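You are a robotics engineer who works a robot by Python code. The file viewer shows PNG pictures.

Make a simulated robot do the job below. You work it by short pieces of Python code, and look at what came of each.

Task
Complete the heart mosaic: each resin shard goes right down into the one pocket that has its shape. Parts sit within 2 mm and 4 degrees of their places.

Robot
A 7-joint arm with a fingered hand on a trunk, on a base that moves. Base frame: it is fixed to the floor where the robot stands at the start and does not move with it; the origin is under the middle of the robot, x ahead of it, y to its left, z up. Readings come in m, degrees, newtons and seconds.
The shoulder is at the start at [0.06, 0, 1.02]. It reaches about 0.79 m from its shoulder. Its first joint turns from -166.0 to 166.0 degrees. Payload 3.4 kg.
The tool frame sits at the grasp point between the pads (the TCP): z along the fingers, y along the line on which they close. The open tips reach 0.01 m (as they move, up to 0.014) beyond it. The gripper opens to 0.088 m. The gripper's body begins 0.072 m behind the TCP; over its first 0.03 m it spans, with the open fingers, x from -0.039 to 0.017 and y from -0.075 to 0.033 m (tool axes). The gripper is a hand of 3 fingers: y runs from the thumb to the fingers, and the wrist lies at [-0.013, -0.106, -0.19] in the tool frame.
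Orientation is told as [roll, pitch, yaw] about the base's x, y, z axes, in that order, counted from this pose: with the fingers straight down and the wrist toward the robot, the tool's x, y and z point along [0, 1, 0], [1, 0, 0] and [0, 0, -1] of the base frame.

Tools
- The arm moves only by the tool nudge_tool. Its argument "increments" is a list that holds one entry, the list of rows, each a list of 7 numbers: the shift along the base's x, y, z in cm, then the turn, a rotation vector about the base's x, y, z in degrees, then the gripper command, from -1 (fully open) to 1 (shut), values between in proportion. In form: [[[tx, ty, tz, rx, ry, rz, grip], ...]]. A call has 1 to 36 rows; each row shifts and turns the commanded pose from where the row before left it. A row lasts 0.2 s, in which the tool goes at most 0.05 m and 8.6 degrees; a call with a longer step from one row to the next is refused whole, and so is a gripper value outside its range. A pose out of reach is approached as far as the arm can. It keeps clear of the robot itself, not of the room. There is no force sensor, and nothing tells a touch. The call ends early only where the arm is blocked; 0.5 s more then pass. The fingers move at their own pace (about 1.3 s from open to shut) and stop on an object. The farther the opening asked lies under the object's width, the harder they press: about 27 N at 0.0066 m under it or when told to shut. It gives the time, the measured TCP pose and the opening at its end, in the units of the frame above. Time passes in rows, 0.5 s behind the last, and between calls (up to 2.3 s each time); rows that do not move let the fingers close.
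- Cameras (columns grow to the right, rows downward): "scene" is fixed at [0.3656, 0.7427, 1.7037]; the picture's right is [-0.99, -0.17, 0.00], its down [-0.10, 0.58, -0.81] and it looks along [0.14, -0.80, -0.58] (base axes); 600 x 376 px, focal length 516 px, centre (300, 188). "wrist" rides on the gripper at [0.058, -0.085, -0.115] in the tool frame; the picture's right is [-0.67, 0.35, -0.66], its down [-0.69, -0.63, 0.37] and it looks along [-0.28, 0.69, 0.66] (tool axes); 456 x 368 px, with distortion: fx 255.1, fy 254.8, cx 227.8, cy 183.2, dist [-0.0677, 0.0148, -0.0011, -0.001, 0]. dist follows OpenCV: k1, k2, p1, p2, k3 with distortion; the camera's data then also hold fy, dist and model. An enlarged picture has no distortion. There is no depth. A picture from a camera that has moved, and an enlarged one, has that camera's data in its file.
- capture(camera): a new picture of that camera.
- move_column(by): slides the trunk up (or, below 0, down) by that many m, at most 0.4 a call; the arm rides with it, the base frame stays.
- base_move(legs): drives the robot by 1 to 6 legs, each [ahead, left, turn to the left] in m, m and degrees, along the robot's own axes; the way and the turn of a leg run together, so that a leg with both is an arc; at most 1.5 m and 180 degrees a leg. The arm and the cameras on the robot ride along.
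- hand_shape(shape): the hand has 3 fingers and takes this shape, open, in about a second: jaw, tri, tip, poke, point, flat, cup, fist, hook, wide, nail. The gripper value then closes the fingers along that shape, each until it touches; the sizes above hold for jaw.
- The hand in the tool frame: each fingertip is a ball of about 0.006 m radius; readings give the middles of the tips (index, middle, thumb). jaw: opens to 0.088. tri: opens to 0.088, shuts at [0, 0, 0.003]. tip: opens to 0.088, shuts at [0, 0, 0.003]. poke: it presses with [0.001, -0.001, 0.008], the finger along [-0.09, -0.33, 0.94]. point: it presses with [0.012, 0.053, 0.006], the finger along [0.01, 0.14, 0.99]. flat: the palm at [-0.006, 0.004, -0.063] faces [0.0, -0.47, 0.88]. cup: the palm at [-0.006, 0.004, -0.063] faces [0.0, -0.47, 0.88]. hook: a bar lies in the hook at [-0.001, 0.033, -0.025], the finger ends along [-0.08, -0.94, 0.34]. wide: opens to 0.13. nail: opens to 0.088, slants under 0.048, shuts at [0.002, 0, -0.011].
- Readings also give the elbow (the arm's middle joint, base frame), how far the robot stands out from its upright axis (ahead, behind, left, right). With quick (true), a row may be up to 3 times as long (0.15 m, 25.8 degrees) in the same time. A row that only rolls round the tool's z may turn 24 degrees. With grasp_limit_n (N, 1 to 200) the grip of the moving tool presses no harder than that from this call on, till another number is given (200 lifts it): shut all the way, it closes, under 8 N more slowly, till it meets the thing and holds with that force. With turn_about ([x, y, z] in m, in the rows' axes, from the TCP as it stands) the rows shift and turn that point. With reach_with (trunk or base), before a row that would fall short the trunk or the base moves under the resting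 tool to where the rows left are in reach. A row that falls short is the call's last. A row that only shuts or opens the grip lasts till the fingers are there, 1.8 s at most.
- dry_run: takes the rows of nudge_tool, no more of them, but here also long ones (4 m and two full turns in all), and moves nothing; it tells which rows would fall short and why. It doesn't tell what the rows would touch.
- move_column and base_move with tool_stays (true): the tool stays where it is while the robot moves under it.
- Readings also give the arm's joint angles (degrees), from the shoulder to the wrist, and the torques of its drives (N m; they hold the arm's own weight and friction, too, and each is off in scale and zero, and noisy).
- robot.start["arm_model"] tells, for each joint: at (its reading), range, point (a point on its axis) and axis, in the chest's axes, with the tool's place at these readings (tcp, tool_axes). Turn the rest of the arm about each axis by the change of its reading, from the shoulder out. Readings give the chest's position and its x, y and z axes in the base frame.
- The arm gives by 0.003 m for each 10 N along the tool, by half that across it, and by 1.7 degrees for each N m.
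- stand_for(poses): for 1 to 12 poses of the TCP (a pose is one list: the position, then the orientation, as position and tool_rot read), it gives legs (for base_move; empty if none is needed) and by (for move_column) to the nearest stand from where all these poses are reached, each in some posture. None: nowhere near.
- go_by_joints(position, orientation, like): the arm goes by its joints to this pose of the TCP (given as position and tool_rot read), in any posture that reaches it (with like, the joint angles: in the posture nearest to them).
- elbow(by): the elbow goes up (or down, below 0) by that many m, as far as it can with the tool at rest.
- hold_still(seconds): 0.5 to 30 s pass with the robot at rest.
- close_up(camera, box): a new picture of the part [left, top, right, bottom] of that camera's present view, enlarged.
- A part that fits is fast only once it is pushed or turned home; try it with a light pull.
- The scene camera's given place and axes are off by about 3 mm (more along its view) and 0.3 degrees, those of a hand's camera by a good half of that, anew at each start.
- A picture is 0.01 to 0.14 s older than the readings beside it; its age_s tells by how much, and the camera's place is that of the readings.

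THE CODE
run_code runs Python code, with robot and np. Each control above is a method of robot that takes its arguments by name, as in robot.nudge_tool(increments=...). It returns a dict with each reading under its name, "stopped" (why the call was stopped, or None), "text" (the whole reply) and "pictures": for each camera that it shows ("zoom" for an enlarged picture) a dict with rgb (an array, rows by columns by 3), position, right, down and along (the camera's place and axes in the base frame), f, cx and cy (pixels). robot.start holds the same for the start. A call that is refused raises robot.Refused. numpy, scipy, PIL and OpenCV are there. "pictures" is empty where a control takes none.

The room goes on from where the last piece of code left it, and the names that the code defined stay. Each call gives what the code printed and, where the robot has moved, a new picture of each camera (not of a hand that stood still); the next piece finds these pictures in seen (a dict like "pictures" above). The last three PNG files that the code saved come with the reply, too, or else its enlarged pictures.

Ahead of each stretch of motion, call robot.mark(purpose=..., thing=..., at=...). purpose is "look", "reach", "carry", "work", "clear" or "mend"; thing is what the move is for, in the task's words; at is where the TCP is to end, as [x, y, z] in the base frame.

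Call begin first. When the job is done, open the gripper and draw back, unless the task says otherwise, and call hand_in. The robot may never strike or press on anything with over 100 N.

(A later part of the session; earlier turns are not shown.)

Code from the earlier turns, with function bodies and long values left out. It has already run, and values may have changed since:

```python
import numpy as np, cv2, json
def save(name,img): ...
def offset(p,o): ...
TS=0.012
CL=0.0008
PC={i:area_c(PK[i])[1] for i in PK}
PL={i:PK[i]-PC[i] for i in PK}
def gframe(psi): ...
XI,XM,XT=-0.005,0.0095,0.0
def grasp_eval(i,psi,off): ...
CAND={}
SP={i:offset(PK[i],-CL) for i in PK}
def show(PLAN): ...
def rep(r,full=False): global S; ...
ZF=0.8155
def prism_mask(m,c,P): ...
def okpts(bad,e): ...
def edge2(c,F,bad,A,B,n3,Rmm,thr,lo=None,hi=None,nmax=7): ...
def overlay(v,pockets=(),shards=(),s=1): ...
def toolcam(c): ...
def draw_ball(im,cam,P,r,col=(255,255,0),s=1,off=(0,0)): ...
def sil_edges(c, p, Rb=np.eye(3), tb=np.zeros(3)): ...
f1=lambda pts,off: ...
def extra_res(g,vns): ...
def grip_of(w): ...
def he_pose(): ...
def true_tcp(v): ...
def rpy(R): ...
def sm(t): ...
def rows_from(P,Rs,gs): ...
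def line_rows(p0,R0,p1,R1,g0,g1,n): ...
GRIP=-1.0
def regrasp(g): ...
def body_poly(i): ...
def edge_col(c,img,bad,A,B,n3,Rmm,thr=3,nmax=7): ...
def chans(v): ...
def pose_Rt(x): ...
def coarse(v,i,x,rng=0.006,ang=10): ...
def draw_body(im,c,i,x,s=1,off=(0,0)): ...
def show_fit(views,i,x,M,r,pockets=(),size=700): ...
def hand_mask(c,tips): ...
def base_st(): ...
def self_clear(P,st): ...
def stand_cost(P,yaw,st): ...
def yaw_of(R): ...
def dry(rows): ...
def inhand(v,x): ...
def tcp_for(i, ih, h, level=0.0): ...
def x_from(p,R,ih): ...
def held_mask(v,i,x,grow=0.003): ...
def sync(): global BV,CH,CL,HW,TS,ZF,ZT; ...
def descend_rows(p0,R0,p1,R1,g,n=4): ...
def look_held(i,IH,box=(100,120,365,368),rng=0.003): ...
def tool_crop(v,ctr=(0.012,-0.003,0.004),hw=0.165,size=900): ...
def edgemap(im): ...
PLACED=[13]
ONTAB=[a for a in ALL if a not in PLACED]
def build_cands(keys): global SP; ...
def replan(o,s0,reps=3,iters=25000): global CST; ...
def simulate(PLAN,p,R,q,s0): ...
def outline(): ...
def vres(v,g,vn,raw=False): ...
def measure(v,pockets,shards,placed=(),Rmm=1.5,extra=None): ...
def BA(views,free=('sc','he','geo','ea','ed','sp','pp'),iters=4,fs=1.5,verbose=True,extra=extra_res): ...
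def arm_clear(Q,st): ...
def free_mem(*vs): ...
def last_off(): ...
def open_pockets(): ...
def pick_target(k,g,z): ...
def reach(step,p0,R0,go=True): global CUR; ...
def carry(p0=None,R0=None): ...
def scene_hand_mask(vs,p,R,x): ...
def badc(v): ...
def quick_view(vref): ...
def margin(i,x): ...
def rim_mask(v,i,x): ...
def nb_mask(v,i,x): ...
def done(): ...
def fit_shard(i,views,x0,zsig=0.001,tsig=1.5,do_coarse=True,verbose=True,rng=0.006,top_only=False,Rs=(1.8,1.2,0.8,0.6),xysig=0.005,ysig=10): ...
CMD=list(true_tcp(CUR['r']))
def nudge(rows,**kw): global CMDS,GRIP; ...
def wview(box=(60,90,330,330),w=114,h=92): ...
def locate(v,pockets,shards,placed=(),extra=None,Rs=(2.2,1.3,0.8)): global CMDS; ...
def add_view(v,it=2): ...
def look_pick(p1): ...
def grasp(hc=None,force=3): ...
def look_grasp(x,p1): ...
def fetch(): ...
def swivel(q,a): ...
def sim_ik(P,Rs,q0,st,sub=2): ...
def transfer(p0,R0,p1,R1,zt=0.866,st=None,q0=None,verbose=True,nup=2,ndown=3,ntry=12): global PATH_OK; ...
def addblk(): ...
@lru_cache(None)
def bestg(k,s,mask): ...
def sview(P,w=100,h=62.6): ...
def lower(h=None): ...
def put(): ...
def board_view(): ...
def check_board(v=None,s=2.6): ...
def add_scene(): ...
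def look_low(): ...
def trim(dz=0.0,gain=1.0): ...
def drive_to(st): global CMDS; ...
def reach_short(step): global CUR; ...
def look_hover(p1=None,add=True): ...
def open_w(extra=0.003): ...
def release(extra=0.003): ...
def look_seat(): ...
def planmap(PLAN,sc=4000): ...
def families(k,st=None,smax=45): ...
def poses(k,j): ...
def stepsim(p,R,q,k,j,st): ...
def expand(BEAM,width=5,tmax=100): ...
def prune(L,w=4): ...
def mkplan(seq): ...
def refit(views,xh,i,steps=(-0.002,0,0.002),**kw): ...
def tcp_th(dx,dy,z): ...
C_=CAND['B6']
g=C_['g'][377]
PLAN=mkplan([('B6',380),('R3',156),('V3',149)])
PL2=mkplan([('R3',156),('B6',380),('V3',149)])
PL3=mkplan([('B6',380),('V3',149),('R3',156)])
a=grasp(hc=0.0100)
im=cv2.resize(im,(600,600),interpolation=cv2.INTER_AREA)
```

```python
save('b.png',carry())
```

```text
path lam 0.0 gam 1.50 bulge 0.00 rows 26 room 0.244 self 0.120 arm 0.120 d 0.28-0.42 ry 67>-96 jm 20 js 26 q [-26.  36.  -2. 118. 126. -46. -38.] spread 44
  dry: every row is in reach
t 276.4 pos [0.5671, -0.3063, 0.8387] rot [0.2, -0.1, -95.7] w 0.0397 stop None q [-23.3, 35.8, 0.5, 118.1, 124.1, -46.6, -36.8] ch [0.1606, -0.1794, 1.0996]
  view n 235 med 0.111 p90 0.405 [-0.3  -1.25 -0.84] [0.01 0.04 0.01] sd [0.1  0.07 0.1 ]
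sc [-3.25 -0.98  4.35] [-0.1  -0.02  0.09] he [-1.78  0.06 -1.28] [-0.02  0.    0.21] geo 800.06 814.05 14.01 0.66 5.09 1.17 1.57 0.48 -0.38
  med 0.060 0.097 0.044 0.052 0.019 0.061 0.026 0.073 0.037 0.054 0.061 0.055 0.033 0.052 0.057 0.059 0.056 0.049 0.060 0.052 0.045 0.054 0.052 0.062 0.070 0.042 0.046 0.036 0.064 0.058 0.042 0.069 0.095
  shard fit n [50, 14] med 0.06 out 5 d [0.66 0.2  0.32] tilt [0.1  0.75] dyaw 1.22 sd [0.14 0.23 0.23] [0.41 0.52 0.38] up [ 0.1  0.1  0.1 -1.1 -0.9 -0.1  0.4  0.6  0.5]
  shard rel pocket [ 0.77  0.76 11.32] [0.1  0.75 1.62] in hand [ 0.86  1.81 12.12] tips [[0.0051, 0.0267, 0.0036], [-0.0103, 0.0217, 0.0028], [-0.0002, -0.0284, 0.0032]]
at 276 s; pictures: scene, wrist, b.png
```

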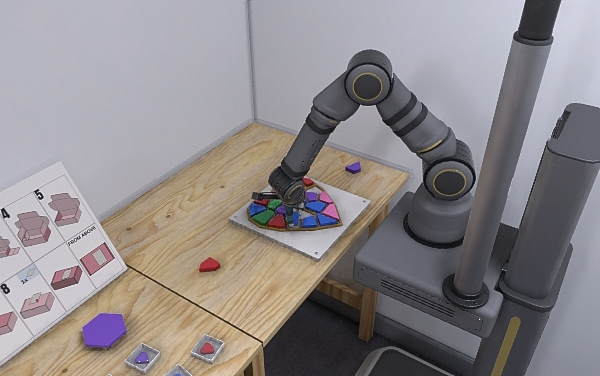

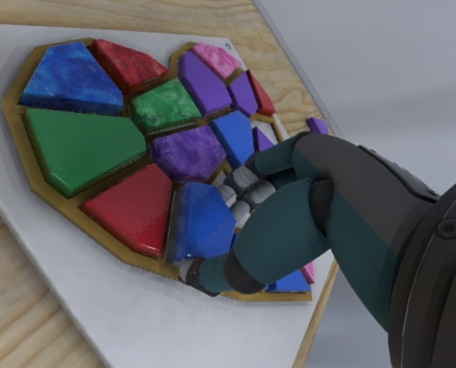

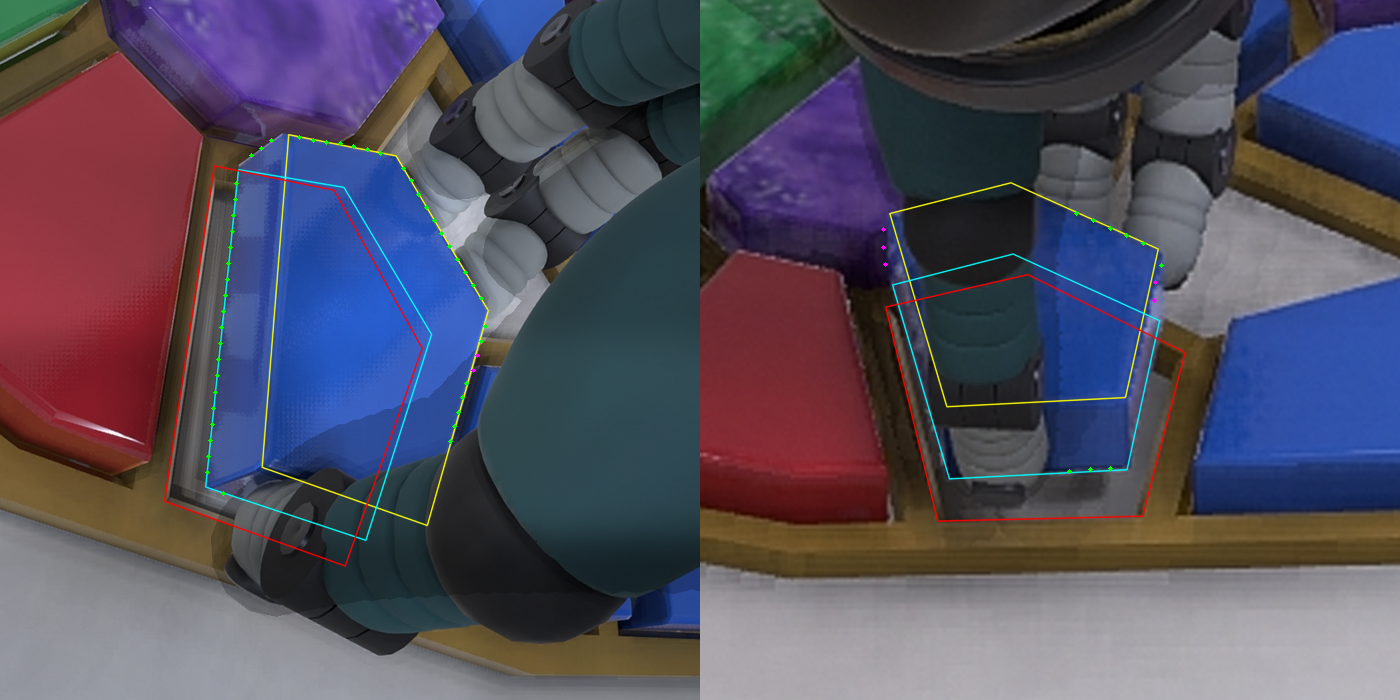

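```python
a=lower(0.0032); print(CUR['ok'],CUR['mg'])
if CUR['x'][2]-ZF<0.0042 and CUR['mg']>-0.0008:
    b=release(); a=np.vstack([a,b])
save('c.png',cv2.resize(a,None,fx=0.8,fy=0.8,interpolation=cv2.INTER_AREA))
```

```text
lower to 3.2
t 277.6 pos [0.5666, -0.3079, 0.8291] rot [0.5, 0.2, -97.5] w 0.0396 stop None q [-23.4, 37.6, 0.3, 117.3, 124.3, -46.4, -34.8] ch [0.1606, -0.1794, 1.0996]
  view n 174 med 0.115 p90 0.375 [0.49 0.27 0.13] [0.06 0.11 0.  ] sd [0.09 0.1  0.14]
  shard fit n [29, 8] med 0.07 out 2 d [0.27 0.08 0.13] tilt [0.19 0.53] dyaw -0.67 sd [0.18 0.29 0.31] [0.49 0.5  0.53] up [ 0.1  0.1  0.9 -0.1  0.5]
  shard rel pocket [0.86 0.31 3.73] [ 0.19  0.53 -0.87] margin -0.58 tips [[0.0058, 0.0278, 0.0039], [-0.0103, 0.0217, 0.0028], [-0.0002, -0.0284, 0.0032]]
True -0.0005785790827891324
  open to 0.0520 (width 0.0480)
t 278.8 pos [0.5665, -0.3081, 0.8291] rot [0.6, 0.2, -97.5] w 0.0515 stop None q [-23.4, 37.6, 0.2, 117.3, 124.2, -46.3, -34.7] ch [0.1606, -0.1794, 1.0996]
  tips [[0.005, 0.033, 0.0043], [-0.0102, 0.0324, 0.0036], [-0.0002, -0.0322, 0.0033]]
  view n 175 med 0.111 p90 0.404 [ 0.26 -0.09 -0.55] [0.08 0.12 0.01] sd [0.09 0.09 0.14]
  shard fit n [29, 7] med 0.09 out 1 d [0.74 0.4  0.22] tilt [ 0.5  -0.22] dyaw -0.05 sd [0.16 0.22 0.24] [0.42 0.42 0.43] up [ 0.2 -0.2]
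  seat [0.74 0.4  0.52] [ 0.5  -0.22 -0.05] margin -0.20 True
at 279 s; pictures: scene, wrist, c.png
```

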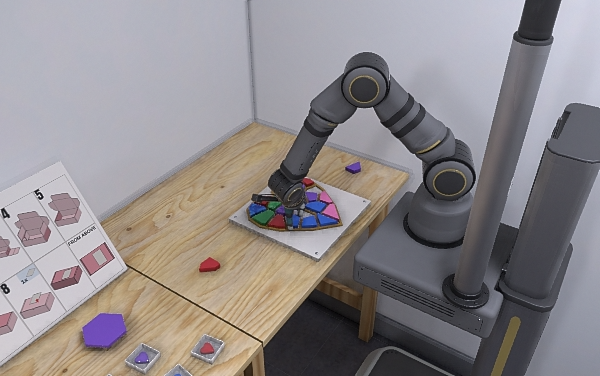

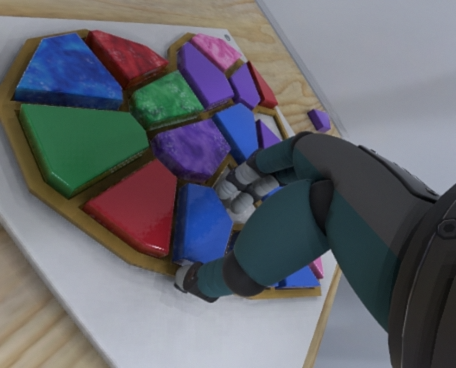

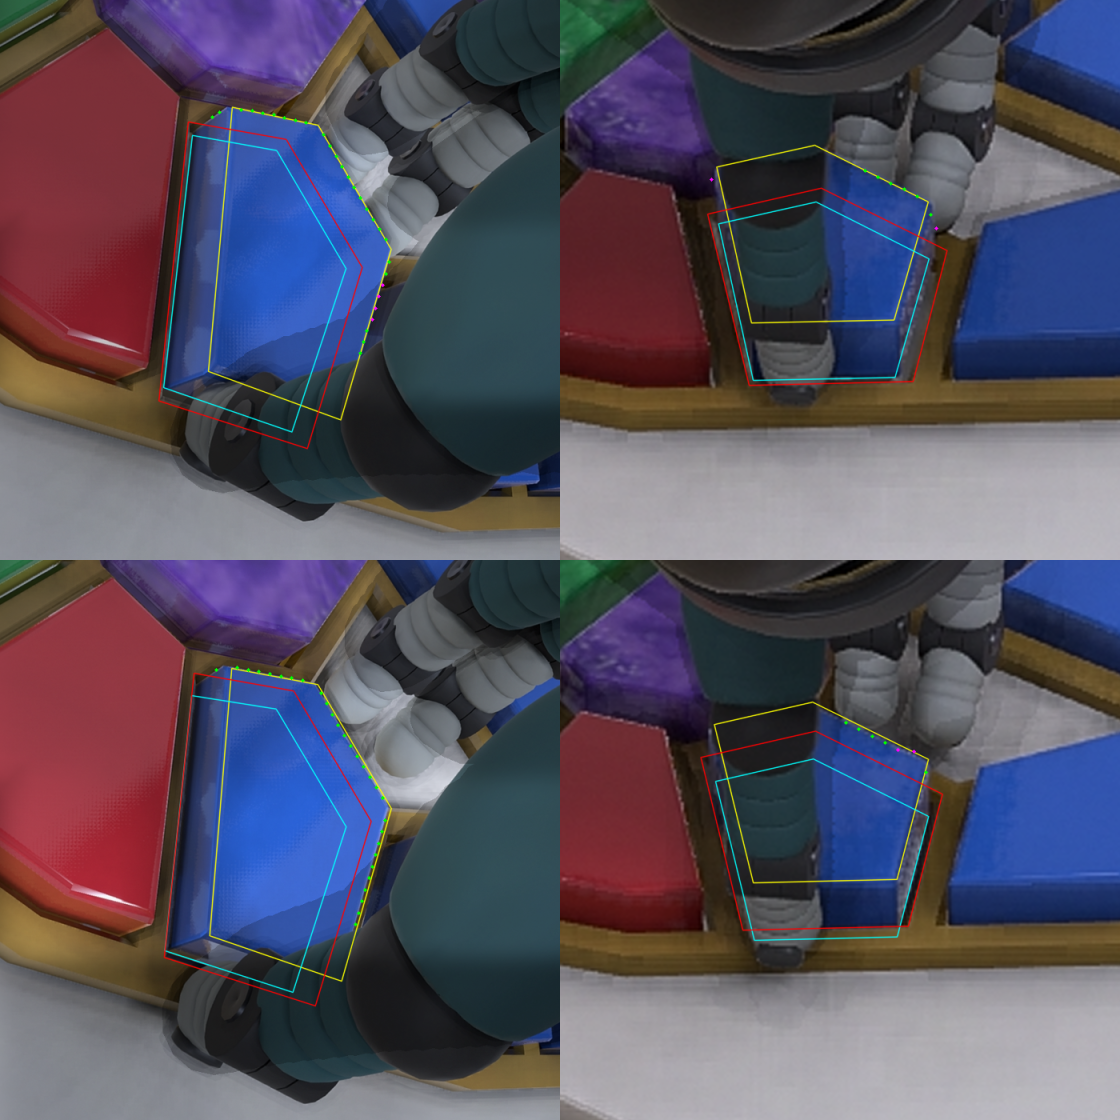

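```python
done(); im=reach(PLAN[0],*CMD); a=grasp(hc=0.0112); im=cv2.resize(im,(600,600),interpolation=cv2.INTER_AREA); save('a.png',np.hstack([im,a])); print(CUR['ok'])
```

```text
path lam 0.0 gam 1.00 bulge 0.00 rows 15 room 0.169 self 0.172 arm 0.177 d 0.35-0.44 ry -98>-39 jm 34 js 6 q [-30.  49.   9.  93. 101. -28. -74.] spread 13
  dry: every row is in reach
t 282.2 pos [0.7412, -0.1283, 0.8357] rot [-0.1, -0.1, -25.0] w 0.0557 stop None q [-29.6, 49.2, 10.0, 93.1, 100.1, -28.7, -74.0] ch [0.1608, -0.1791, 1.0997]
  view n 40 med 0.049 p90 0.121 [-0.25 -0.56  0.3 ] [-0.03  0.12  0.05] sd [0.23 0.15 0.25]
  at [-0.28 -0.03  2.12] own pts 28
  shard fit n [52] med 0.04 out 0 d [-0.01 -0.    0.02] tilt [0.   0.01] dyaw 0.09 sd [0.09 0.12 0.17] [0.06 0.06 0.2 ] up [0.1 0.1]
t 285.1 pos [0.7426, -0.1298, 0.8125] rot [0.1, 0.2, -24.7] w 0.0346 stop None q [-31.7, 52.4, 7.0, 91.8, 97.9, -26.2, -70.5] ch [0.1608, -0.1791, 1.0997]
  tips [[0.0051, 0.0233, 0.0028], [-0.0088, 0.0222, 0.0036], [-0.0002, -0.0248, 0.0014]] wd 0.0386
  view: no landmarks
  shard fit n [47] med 0.06 out 0 d [ 1.16 -0.16  1.09] tilt [-0.11  0.05] dyaw -0.07 sd [0.14 0.17 0.22] [0.27 0.28 0.29] up [0.1 0.2 0.2]
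  tcp err [ 0.04 -0.07 -0.44] in hand [ 0.36 -0.31 12.69]
True
at 285 s; pictures: scene, wrist, a.png
```

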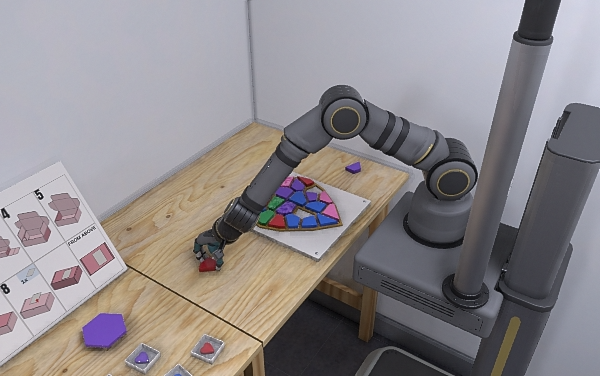

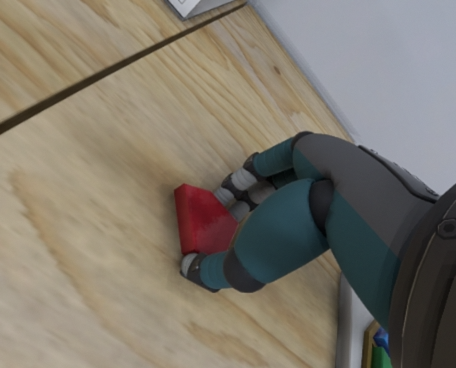

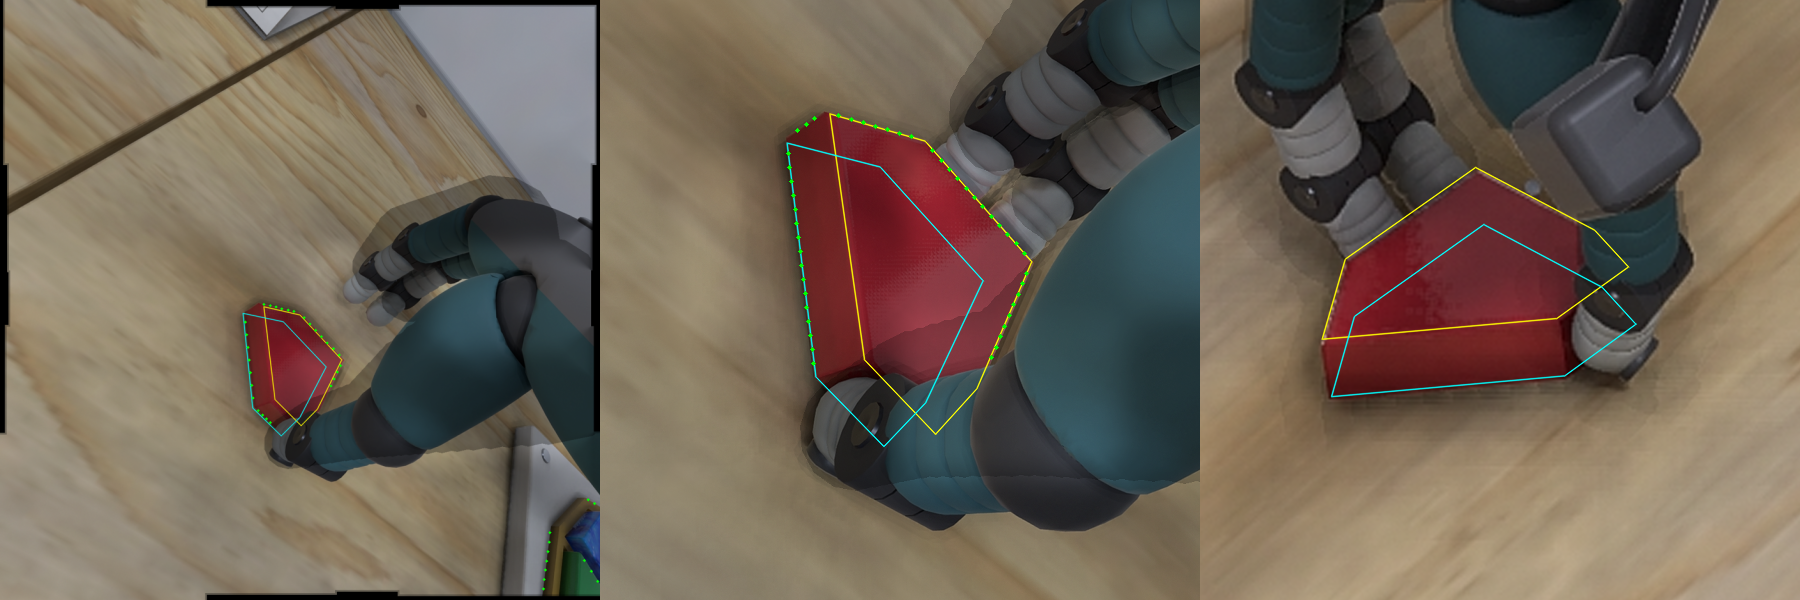

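```python
save('b.png',carry())
```

```text
path lam 0.0 gam 1.00 bulge 0.00 rows 16 room 0.169 self 0.150 arm 0.180 d 0.30-0.44 ry -39>-0 jm 55 js 15 q [ 31.  31.  13. 129.  15. -17. -20.] spread 9
  dry: every row is in reach
t 288.8 pos [0.5295, -0.4664, 0.8395] rot [-0.2, 0.2, -41.9] w 0.0329 stop None q [29.9, 30.9, 11.8, 128.9, 15.6, -16.7, -19.4] ch [0.1603, -0.1799, 1.0997]
  view n 194 med 0.095 p90 0.446 [ 0.08  0.38 -0.38] [-0.08 -0.09 -0.1 ] sd [0.1  0.06 0.11]
sc [-3.26 -0.95  4.32] [-0.1  -0.02  0.09] he [-1.77  0.04 -1.28] [-0.01  0.01  0.21] geo 800.07 814.06 14.01 0.66 5.09 1.17 1.53 0.47 -0.40
  med 0.059 0.097 0.040 0.053 0.022 0.058 0.026 0.074 0.041 0.054 0.062 0.058 0.033 0.052 0.053 0.062 0.058 0.049 0.061 0.053 0.044 0.052 0.057 0.063 0.069 0.039 0.052 0.039 0.059 0.062 0.040 0.063 0.088 0.049
  shard fit n [45, 32] med 0.06 out 6 d [-0.5   0.72  0.62] tilt [-0.74  0.13] dyaw 0.02 sd [0.08 0.17 0.17] [0.29 0.52 0.35] up [0.4 0.3 0.3 0.1 0.4 0.5]
  shard rel pocket [-1.01  0.23 14.19] [-0.74  0.13 -0.16] in hand [ 0.56 -1.16 12.06] tips [[0.0045, 0.0221, 0.0026], [-0.0096, 0.0209, 0.0022], [-0.0001, -0.0245, 0.0029]]
at 289 s; pictures: scene, wrist, b.png
```

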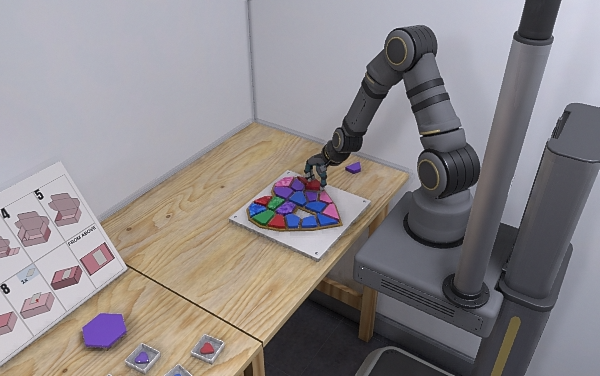

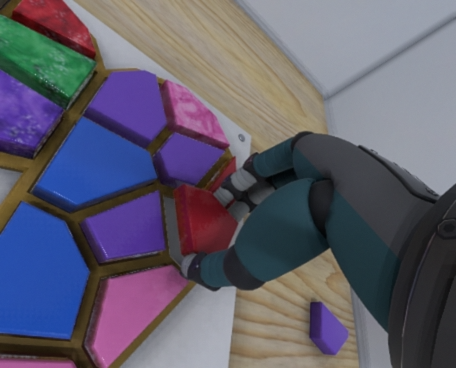

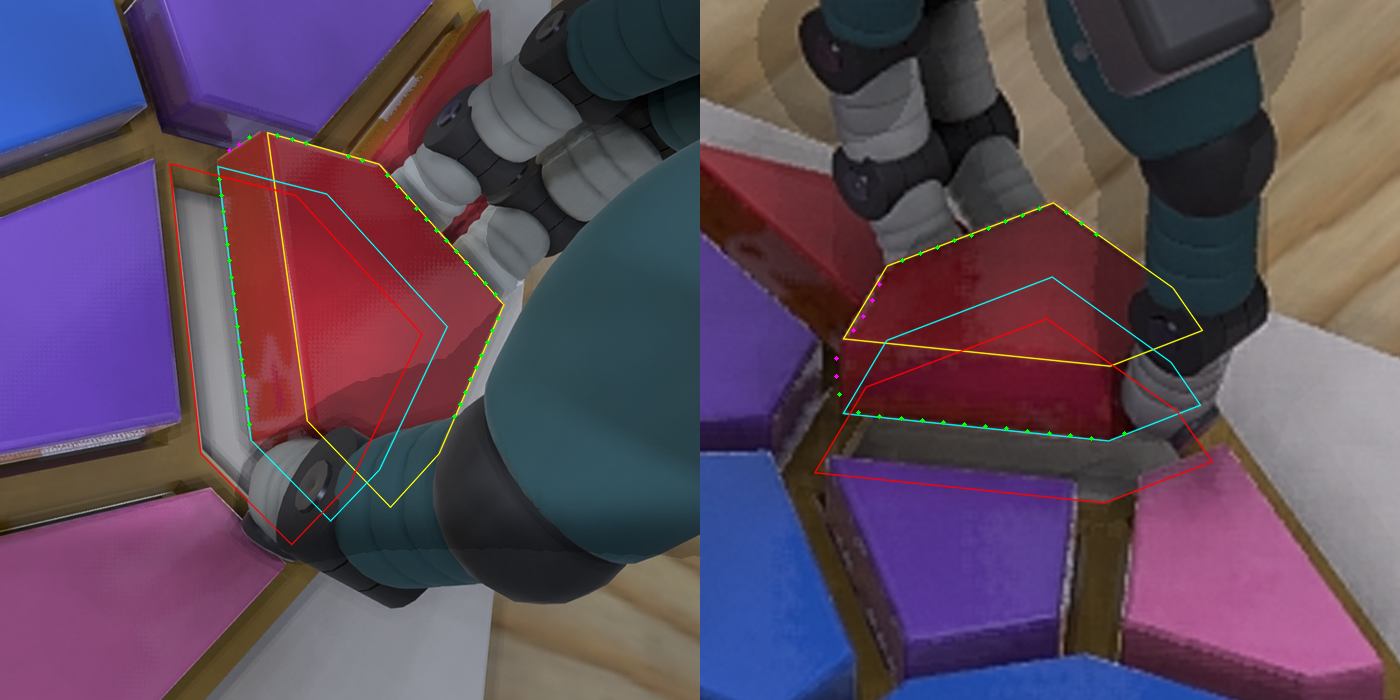

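```python
a=lower(0.0115); print(CUR['ok'],CUR['mg'],CUR['ih'][0])
if CUR['ok'] and CUR['mg']>0.0001 and 0.0232<CUR['x'][2]-ZF+CUR['ih'][0][2]<0.0245:
    b=release(0.0022); a=np.vstack([a,b])
save('c.png',cv2.resize(a,None,fx=0.8,fy=0.8,interpolation=cv2.INTER_AREA))
```

```text
lower to 11.5
t 289.7 pos [0.5321, -0.4662, 0.8384] rot [0.5, 0.2, -42.1] w 0.0329 stop None q [31.2, 31.6, 12.9, 128.4, 14.3, -16.8, -18.7] ch [0.1603, -0.1799, 1.0997]
  view n 172 med 0.050 p90 0.356 [ 0.14 -0.29  0.15] [-0.04 -0.02 -0.07] sd [0.08 0.06 0.1 ]
  shard fit n [46, 32] med 0.05 out 7 d [-0.02 -0.07 -0.15] tilt [-0.17  0.06] dyaw -0.25 sd [0.08 0.16 0.16] [0.29 0.5  0.35] up [ 0.4  0.1  0.3  0.1 -0.1  0.7]
  shard rel pocket [ 0.42 -0.48 11.84] [-0.17  0.06 -0.42] margin -0.10 tips [[0.0045, 0.0221, 0.0026], [-0.0096, 0.0209, 0.0022], [-0.0001, -0.0245, 0.0029]]
True -9.864030457795714e-05 [ 0.00048847 -0.00113117  0.01221081]
at 290 s; pictures: scene, wrist, c.png
```

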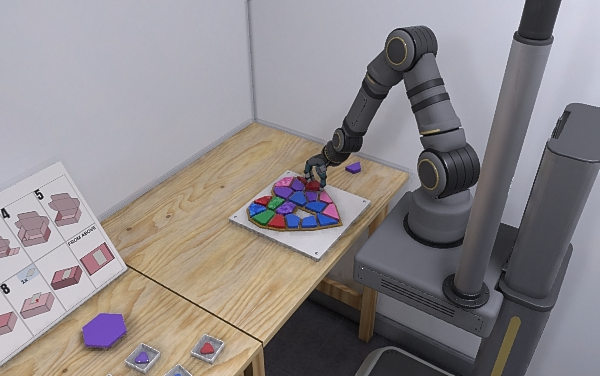

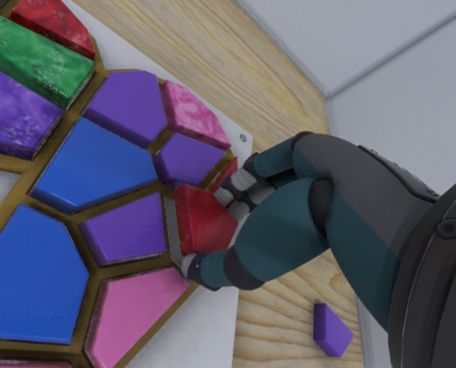

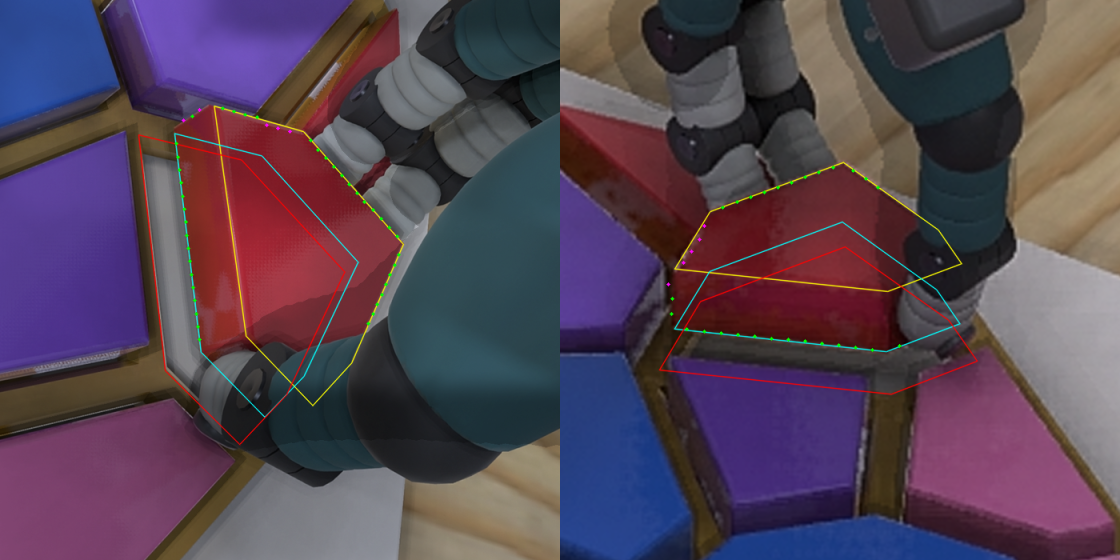

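```python
b=release(0.0022); save('c.png',b)
```

```text
open to 0.0410 (width 0.0386)
t 291.0 pos [0.5318, -0.466, 0.8384] rot [0.5, 0.2, -42.1] w 0.0432 stop None q [31.3, 31.6, 12.9, 128.5, 14.3, -16.7, -18.6] ch [0.1603, -0.1798, 1.0997]
  tips [[0.0047, 0.0261, 0.0035], [-0.0097, 0.0247, 0.0026], [0.0005, -0.0307, 0.0029]]
  view n 161 med 0.058 p90 0.473 [-0.35 -0.08 -0.43] [-0.   -0.   -0.08] sd [0.09 0.07 0.11]
  shard fit n [20, 13] med 0.13 out 5 d [-0.27 -2.54  0.57] tilt [-0.43  0.02] dyaw 5.37 sd [0.19 0.27 0.26] [0.48 0.47 0.55] up [-0.5 -0. ]
  seat [-0.27 -2.54  0.87] [-0.43  0.02  5.37] margin -2.31 False
at 291 s; pictures: scene, wrist, c.png
```

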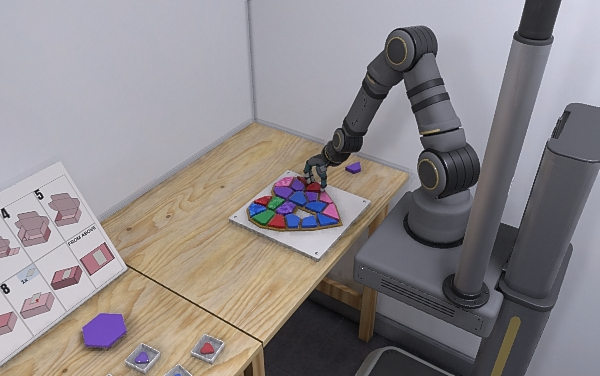

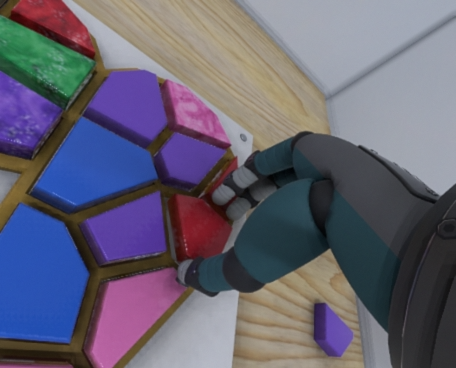

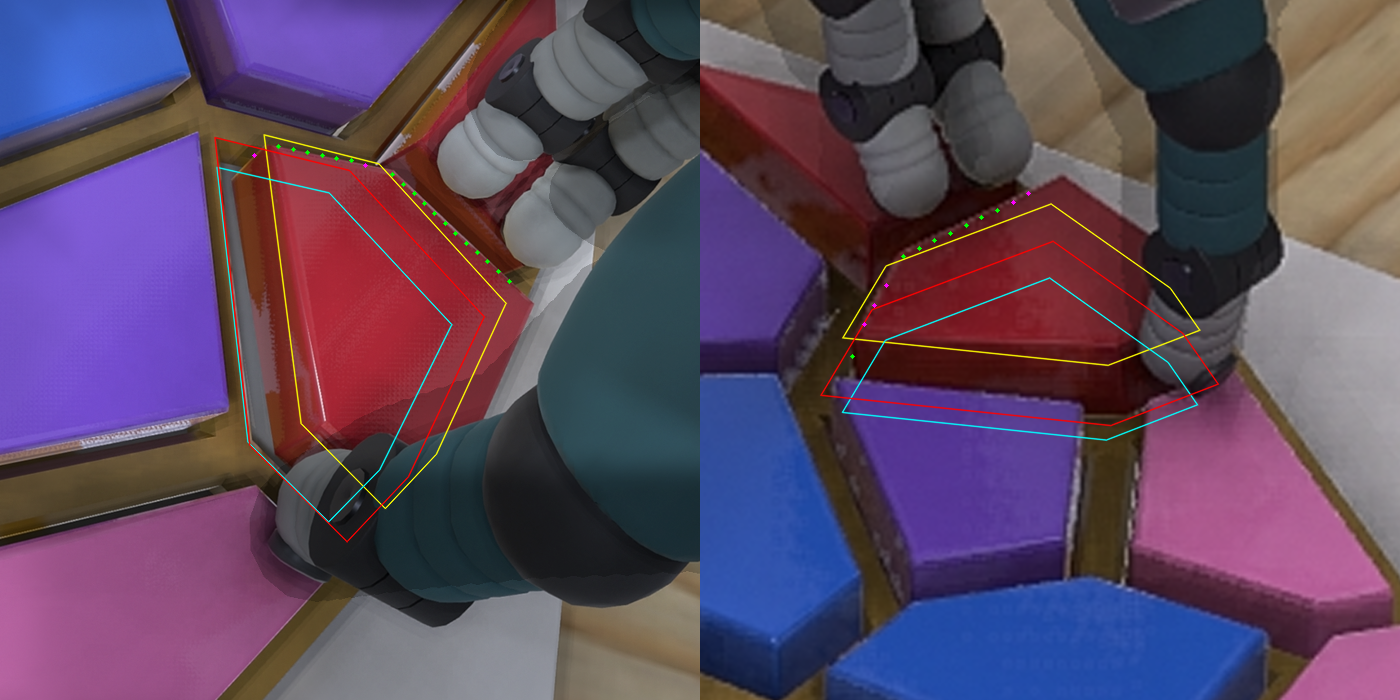

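```python
def loose_fit(i,d0,yaws=(0,),tilts=((0,0),(-6,0),(6,0),(0,6),(0,-6))):
    v=wview(box=(60,60,365,368),w=76,h=61.3); x0=np.r_[PC[i]+d0,ZF+0.003,0,0,0]
    locate(v,[a for a in open_pockets() if a!=i],ONTAB,PLACED,extra=held_mask(v,i,x0,0.006)); vs=sview(x0[:3]); vs['bad']|=scene_hand_mask(vs,*true_tcp(v),x0)
    best=[]
    for dd in ((0,0),(0.001,0.001),(-0.001,0.001),(0.001,-0.001),(-0.001,-0.001)):
      for t in tilts:
        for y in yaws:
          x1=np.r_[PC[i]+d0+dd,ZF+0.003,np.radians(t),np.radians(y)]
          try: x,sd,M,r=fit_shard(i,[v,vs],x1,zsig=0.002,tsig=6,rng=0.002,top_only=True,xysig=0.003,ysig=5,verbose=False)
          except Exception: continue
          best.append((np.sum(np.exp(-(np.array(r)/0.2)**2)),x,sd,M,r))
    best.sort(key=lambda t:-t[0])
    for b in best[:6]: print(round(b[0],1),len(b[4]),((b[1][:3]-np.r_[PC[i],ZF])*1e3).round(2),np.degrees(b[1][3:]).round(1))
    _,x,sd,M,r=best[0]; return v,x,show_fit([v,vs],i,x,M,r,[i],size=900)
v,x,im=loose_fit(3,np.array([-0.001,-0.003]),yaws=(6,)); save('a.png',im)
print(((SP[3]-PC[3])*1e3).round(1))
Rb,tb=pose_Rt(x)
for z in (0,TS): print(((np.c_[SP[3]-PC[3],np.full(len(SP[3]),z)]@Rb.T+tb-np.r_[PC[3],ZF])*1e3).round(1))
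p0,R0=true_tcp(v); print([((p0+R0@np.array(t)-np.r_[PC[3],ZF])*1e3).round(1) for t in S['fingertips']])
```

```text
view n 160 med 0.053 p90 0.465 [-0.09  0.04 -0.18] [-0.01 -0.01 -0.08] sd [0.09 0.07 0.11]
35.9 48 [-2.85 -1.66  4.25] [-3.8  9.3 -1.9]
35.9 48 [-2.86 -1.65  4.26] [-3.8  9.3 -1.9]
35.9 48 [-2.86 -1.64  4.27] [-3.8  9.3 -1.9]
35.9 48 [-2.85 -1.68  4.24] [-3.8  9.4 -1.9]
35.8 48 [-2.85 -1.68  4.23] [-3.8  9.3 -1.9]
35.7 48 [-2.85 -1.65  4.23] [-3.8  9.1 -1.8]
[[-10.4  16.3]
 [-22.6   5.5]
 [-16.9  -4.2]
 [  3.2 -22.2]
 [ 24.6  -2.8]
 [ 27.9  16.2]]
[[-12.6  15.    4.8]
 [-24.9   4.7   7.5]
 [-19.6  -5.2   7.2]
 [ -0.3 -24.    5.3]
 [ 21.3  -5.4   0.5]
 [ 25.2  13.4  -1.4]]
[[-10.4  16.   18.5]
 [-22.7   5.6  21.3]
 [-17.4  -4.3  21. ]
 [  2.  -23.   19.1]
 [ 23.6  -4.5  14.3]
 [ 27.4  14.3  12.4]]
[array([ 23.2, -15.7,  20.2]), array([ 12.5, -25.4,  21. ]), array([-21.9,  19.2,  20.9])]
at 291 s; pictures: a.png
```

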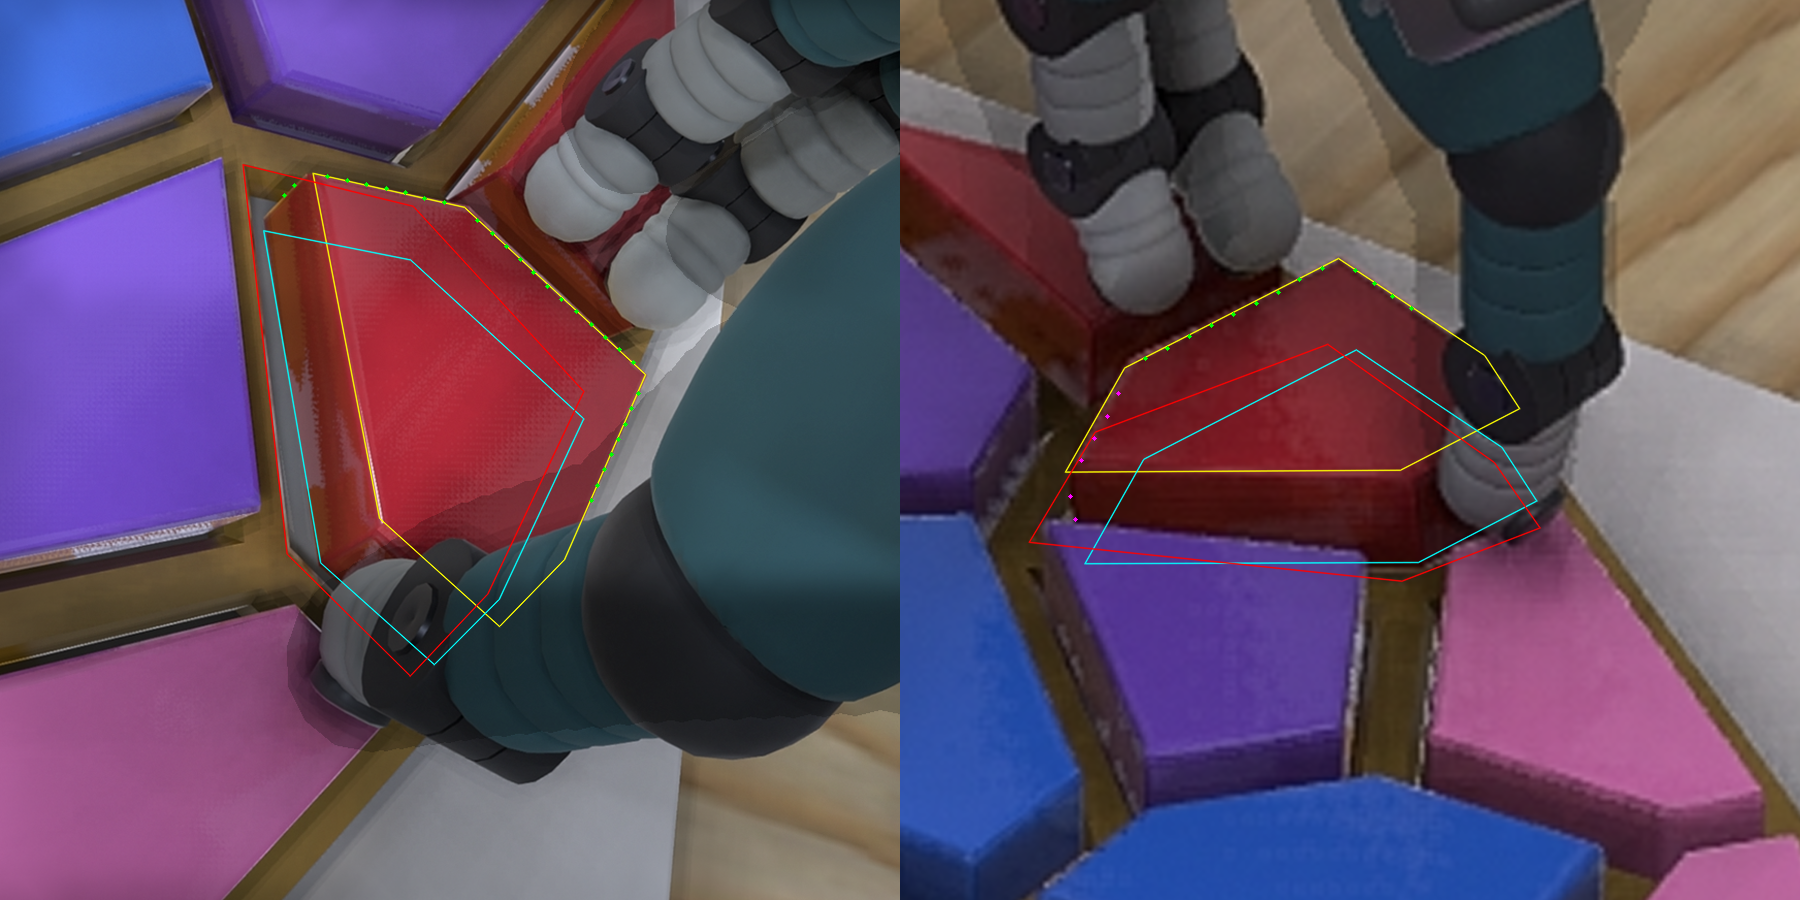

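```python
def thumb_push(i,v,a,e,z,name,lift=0.011):
    p0,R0=true_tcp(v); CMD[0]=p0.copy(); CMD[1]=R0.copy(); th=np.array(S['fingertips'][2])
    T=lambda d: np.r_[PC[i]+np.array(d)/1e3,ZF+z/1e3]-R0@th
    pa,pe=T(a),T(e); up=np.array([0,0,1.0])
    P=[p0,p0+up*0.004,p0+up*(lift-0.001)+(pa-p0)*[0.1,0.1,0],p0+up*(lift+0.001)+(pa-p0)*[0.5,0.5,0],p0+up*lift+(pa-p0)*[0.9,0.9,0],pa+up*0.005,pa]+[pa+(pe-pa)*f for f in (0.15,0.35,0.55,0.72,0.87,1)]
    rows=rows_from(P,[R0]*len(P),[GRIP]*len(P)); assert dry(rows)
    robot.mark(purpose='mend',thing=name,at=[float(a) for a in pe]); nudge(rows); print(S['fingertips'])
thumb_push(3,v,(-21.5,-16.1),(-13.2,-9.8),22.4,'red shard')
save('c.png',look_seat())
```

```text
dry: every row is in reach
t 294.1 pos [0.5401, -0.4966, 0.8389] rot [0.5, 0.2, -41.6] w 0.0409 stop None q [33.5, 34.4, 12.7, 122.2, 11.4, -12.7, -18.9] ch [0.1603, -0.1799, 1.0997]
[[0.0047, 0.0261, 0.0035], [-0.0101, 0.0261, 0.0033], [0.0014, -0.028, 0.0029]]
  view n 125 med 0.081 p90 0.413 [-0.07 -0.06 -0.15] [ 0.07  0.02 -0.05] sd [0.12 0.11 0.13]
  shard fit n [34, 23] med 0.14 out 6 d [ 0.21  0.42 -0.49] tilt [0.05 0.26] dyaw -0.34 sd [0.08 0.17 0.18] [0.33 0.43 0.25] up [0.3 0.1]
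  seat [ 0.21  0.42 -0.19] [ 0.05  0.26 -0.34] margin 0.18 True
at 294 s; pictures: scene, wrist, c.png
```

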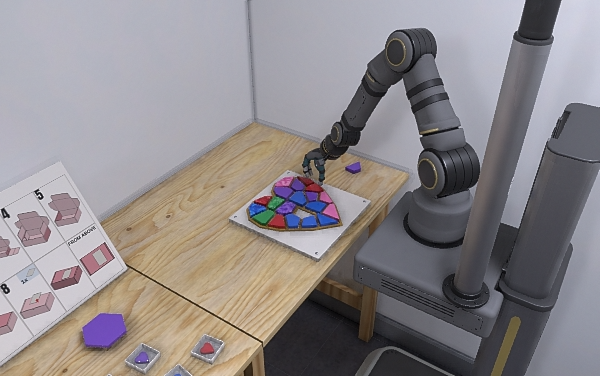

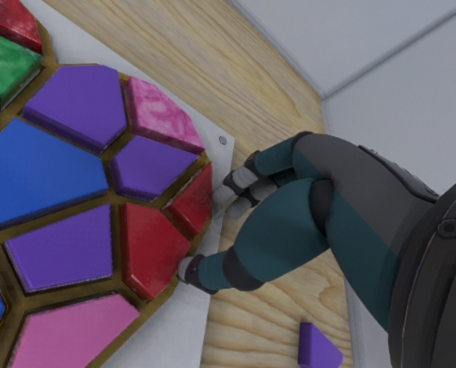

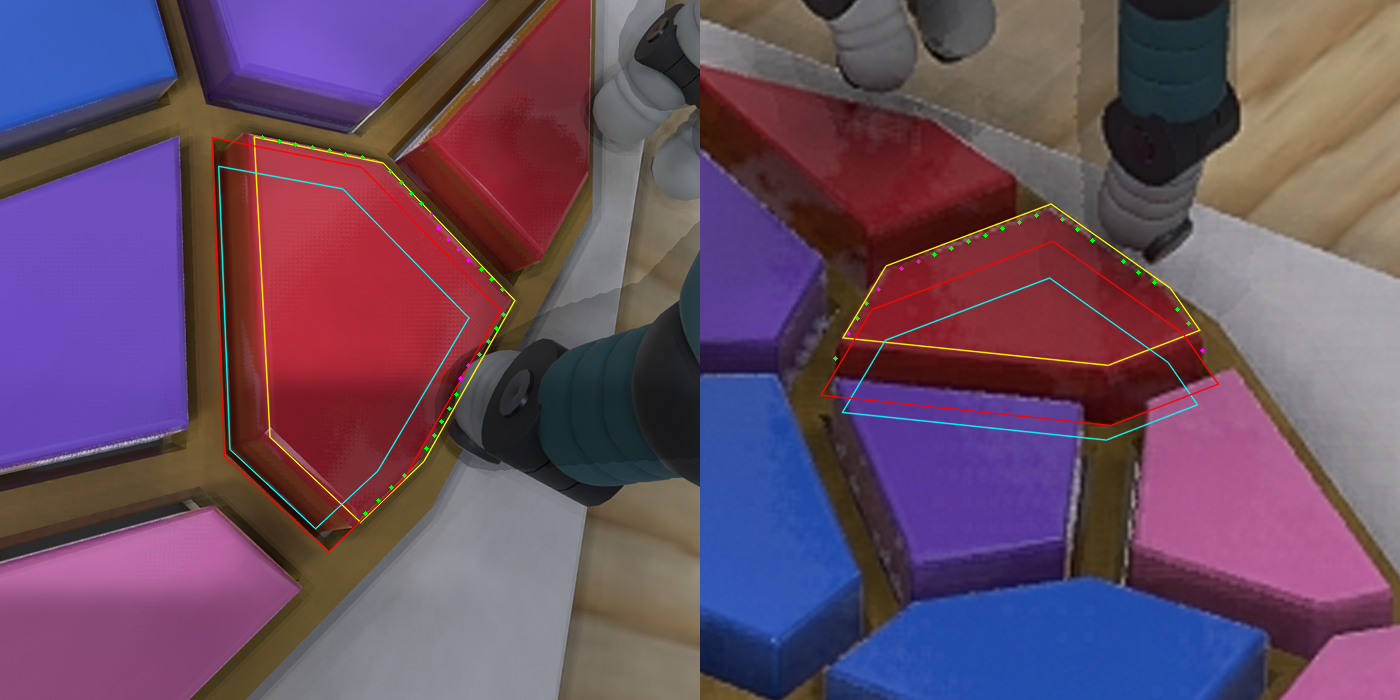

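```python
done()
def centroid(P):
    P=np.asarray(P); Q=np.roll(P,-1,0); c=P[:,0]*Q[:,1]-Q[:,0]*P[:,1]; return ((P+Q)*c[:,None]).sum(0)/(3*c.sum())
for i in (3,6,11,14,17,19): print(i,(centroid(offset(PL[i],-CL))*1e3).round(1),((centroid(SP[i])-PC[i])*1e3).round(1))
def comx(g): return (gframe(g['psi'])@centroid(offset(PL[g['i']],-CL)))[0]-g['off']
for k,j in (('R3',156),('V4',95),('V2',142),('B4',126),('V3',149)): print(k,round(comx(CAND[k]['g'][j])*1e3,1))
print(XI,XM,XT)
for j,g in enumerate(CAND['V3']['g']):
    if tuple(g['edge'])==(2,2,4) and max(map(abs,g['ang']))<4: print(j,'psi %.0f off %.0f'%(np.degrees(g['psi']),g['off']*1e3),np.round(g['ang']),np.round(np.array(g['cm'])*1e3,1),'com %.1f'%(comx(g)*1e3),[b for b in range(20) if g['blk']>>b&1])
```

```text
3 [3.7 1.6] [3.7 1.3]
6 [3.7 1.5] [3.6 1.2]
11 [3.4 0.9] [3.3 0.8]
14 [3.8 0.7] [3.6 0.6]
17 [4. 1.] [3.9 0.7]
19 [4.4 0.9] [4.2 0.7]
R3 -3.7
V4 0.5
V2 -1.4
B4 -1.4
V3 -2.1
-0.005 0.0095 0.0
138 psi 243 off -12 [-3. -3. -2.] [13.2 26.   8. ] com 8.9 [5, 8, 16]
139 psi 243 off -11 [-3. -3. -2.] [14.2 25.   9. ] com 7.9 [5, 8, 16]
140 psi 243 off -10 [-3. -3. -2.] [15.2 24.  10. ] com 6.9 [8, 16]
141 psi 243 off -9 [-3. -3. -2.] [16.2 23.  11. ] com 5.9 [8, 16]
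142 psi 243 off -8 [-3. -3. -2.] [17.2 22.  12. ] com 4.9 [8, 16]
143 psi 243 off -7 [-3. -3. -2.] [18.2 21.  13. ] com 3.9 [8, 16]
144 psi 243 off -6 [-3. -3. -2.] [19.2 20.  12.5] com 2.9 [8, 16]
145 psi 243 off -5 [-3. -3. -2.] [20.2 19.  11.5] com 1.9 [8, 16]
146 psi 243 off -4 [-3. -3. -2.] [21.2 18.  10.5] com 0.9 [8, 16]
147 psi 243 off -3 [-3. -3. -2.] [22.2 17.   9.5] com -0.1 [8, 16]
148 psi 243 off -2 [-3. -3. -2.] [23.2 16.   8.5] com -1.1 [8, 16]
149 psi 243 off -1 [-3. -3. -2.] [24.2 15.   7.5] com -2.1 [8, 16]
150 psi 243 off 0 [-3. -3. -2.] [25.2 14.   6.5] com -3.1 [8, 16]
151 psi 243 off 1 [-3. -3. -2.] [26.2 13.   5.5] com -4.1 [8, 16]
152 psi 243 off 2 [-3. -3. -2.] [26.5 12.   4.5] com -5.1 [8, 16]
153 psi 243 off 3 [-3. -3. -2.] [25.5 11.   3.5] com -6.1 [8, 16]
at 294 s; pictures: none, as the robot has not moved
```

```python
PLAN=mkplan([('V3',146)]); show(PLAN); simulate(PLAN,*CMD,S['joint angles'],2)
im=reach(PLAN[0],*CMD); a=grasp(hc=0.0115); im=cv2.resize(im,(600,600),interpolation=cv2.INTER_AREA); save('a.png',np.hstack([im,a])); print(CUR['ok'])
```

```text
V3 17 stand 2 c 6 s 6 BLK [-3. -3. -2.] w 34 off -4 [21. 18. 11.] pick 20 0.38 place -110 0.38
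V3  path lam 0.0 gam 1.00 bulge 0.00 rows 10 room 0.045 self 0.162 arm 0.094 d 0.33-0.37 ry 3>20 jm 72 js 11 q [ 66.  45.  23. 112.  -7.  -9. -22.] spread 32
    path lam 1.0 gam 0.45 bulge 0.04 rows 17 room 0.042 self 0.180 arm 0.091 d 0.35-0.37 ry 20>-110 jm 30 js 23 q [-75.  81. -71. 112.  49.  55.  78.] spread 120
  path lam 0.0 gam 1.00 bulge 0.00 rows 10 room 0.044 self 0.164 arm 0.098 d 0.33-0.37 ry 3>20 jm 75 js 11 q [ 67.  42.  24. 113.  -6.  -6. -22.] spread 31
  dry: every row is in reach
t 296.7 pos [0.4291, -0.6164, 0.8327] rot [0.2, 0.3, -48.9] w 0.0496 stop None q [66.3, 41.9, 23.4, 112.9, -6.4, -5.9, -20.8] ch [0.1606, -0.1803, 1.101]
  view n 20 med 0.034 p90 0.115 [ 0.21 -0.58 -0.22] [ 0.06 -0.02 -0.06] sd [0.23 0.27 0.38]
  at [-0.58 -1.05 -0.66] own pts 20
  shard fit n [52] med 0.05 out 0 d [0.03 0.07 0.11] tilt [ 0.   -0.01] dyaw -0.09 sd [0.07 0.16 0.21] [0.06 0.06 0.14] up [0.1 0.1]
t 299.2 pos [0.4312, -0.6155, 0.8137] rot [-0.2, -0.2, -48.9] w 0.0296 stop None q [64.8, 45.1, 21.9, 112.1, -6.6, -8.9, -21.2] ch [0.1606, -0.1803, 1.101]
  tips [[0.0046, 0.0196, 0.0033], [-0.0102, 0.0192, 0.0027], [-0.0002, -0.0235, 0.0035]] wd 0.0337
  view: no landmarks
  shard fit n [39] med 0.06 out 0 d [-0.95 -0.05 -0.34] tilt [0.02 0.06] dyaw -0.44 sd [0.15 0.27 0.33] [0.28 0.29 0.32] up [0.4 0.3 0.3]
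  tcp err [ 0.37  0.09 -0.39] in hand [-5.04  1.82 14.58]
True
at 299 s; pictures: scene, wrist, a.png
```

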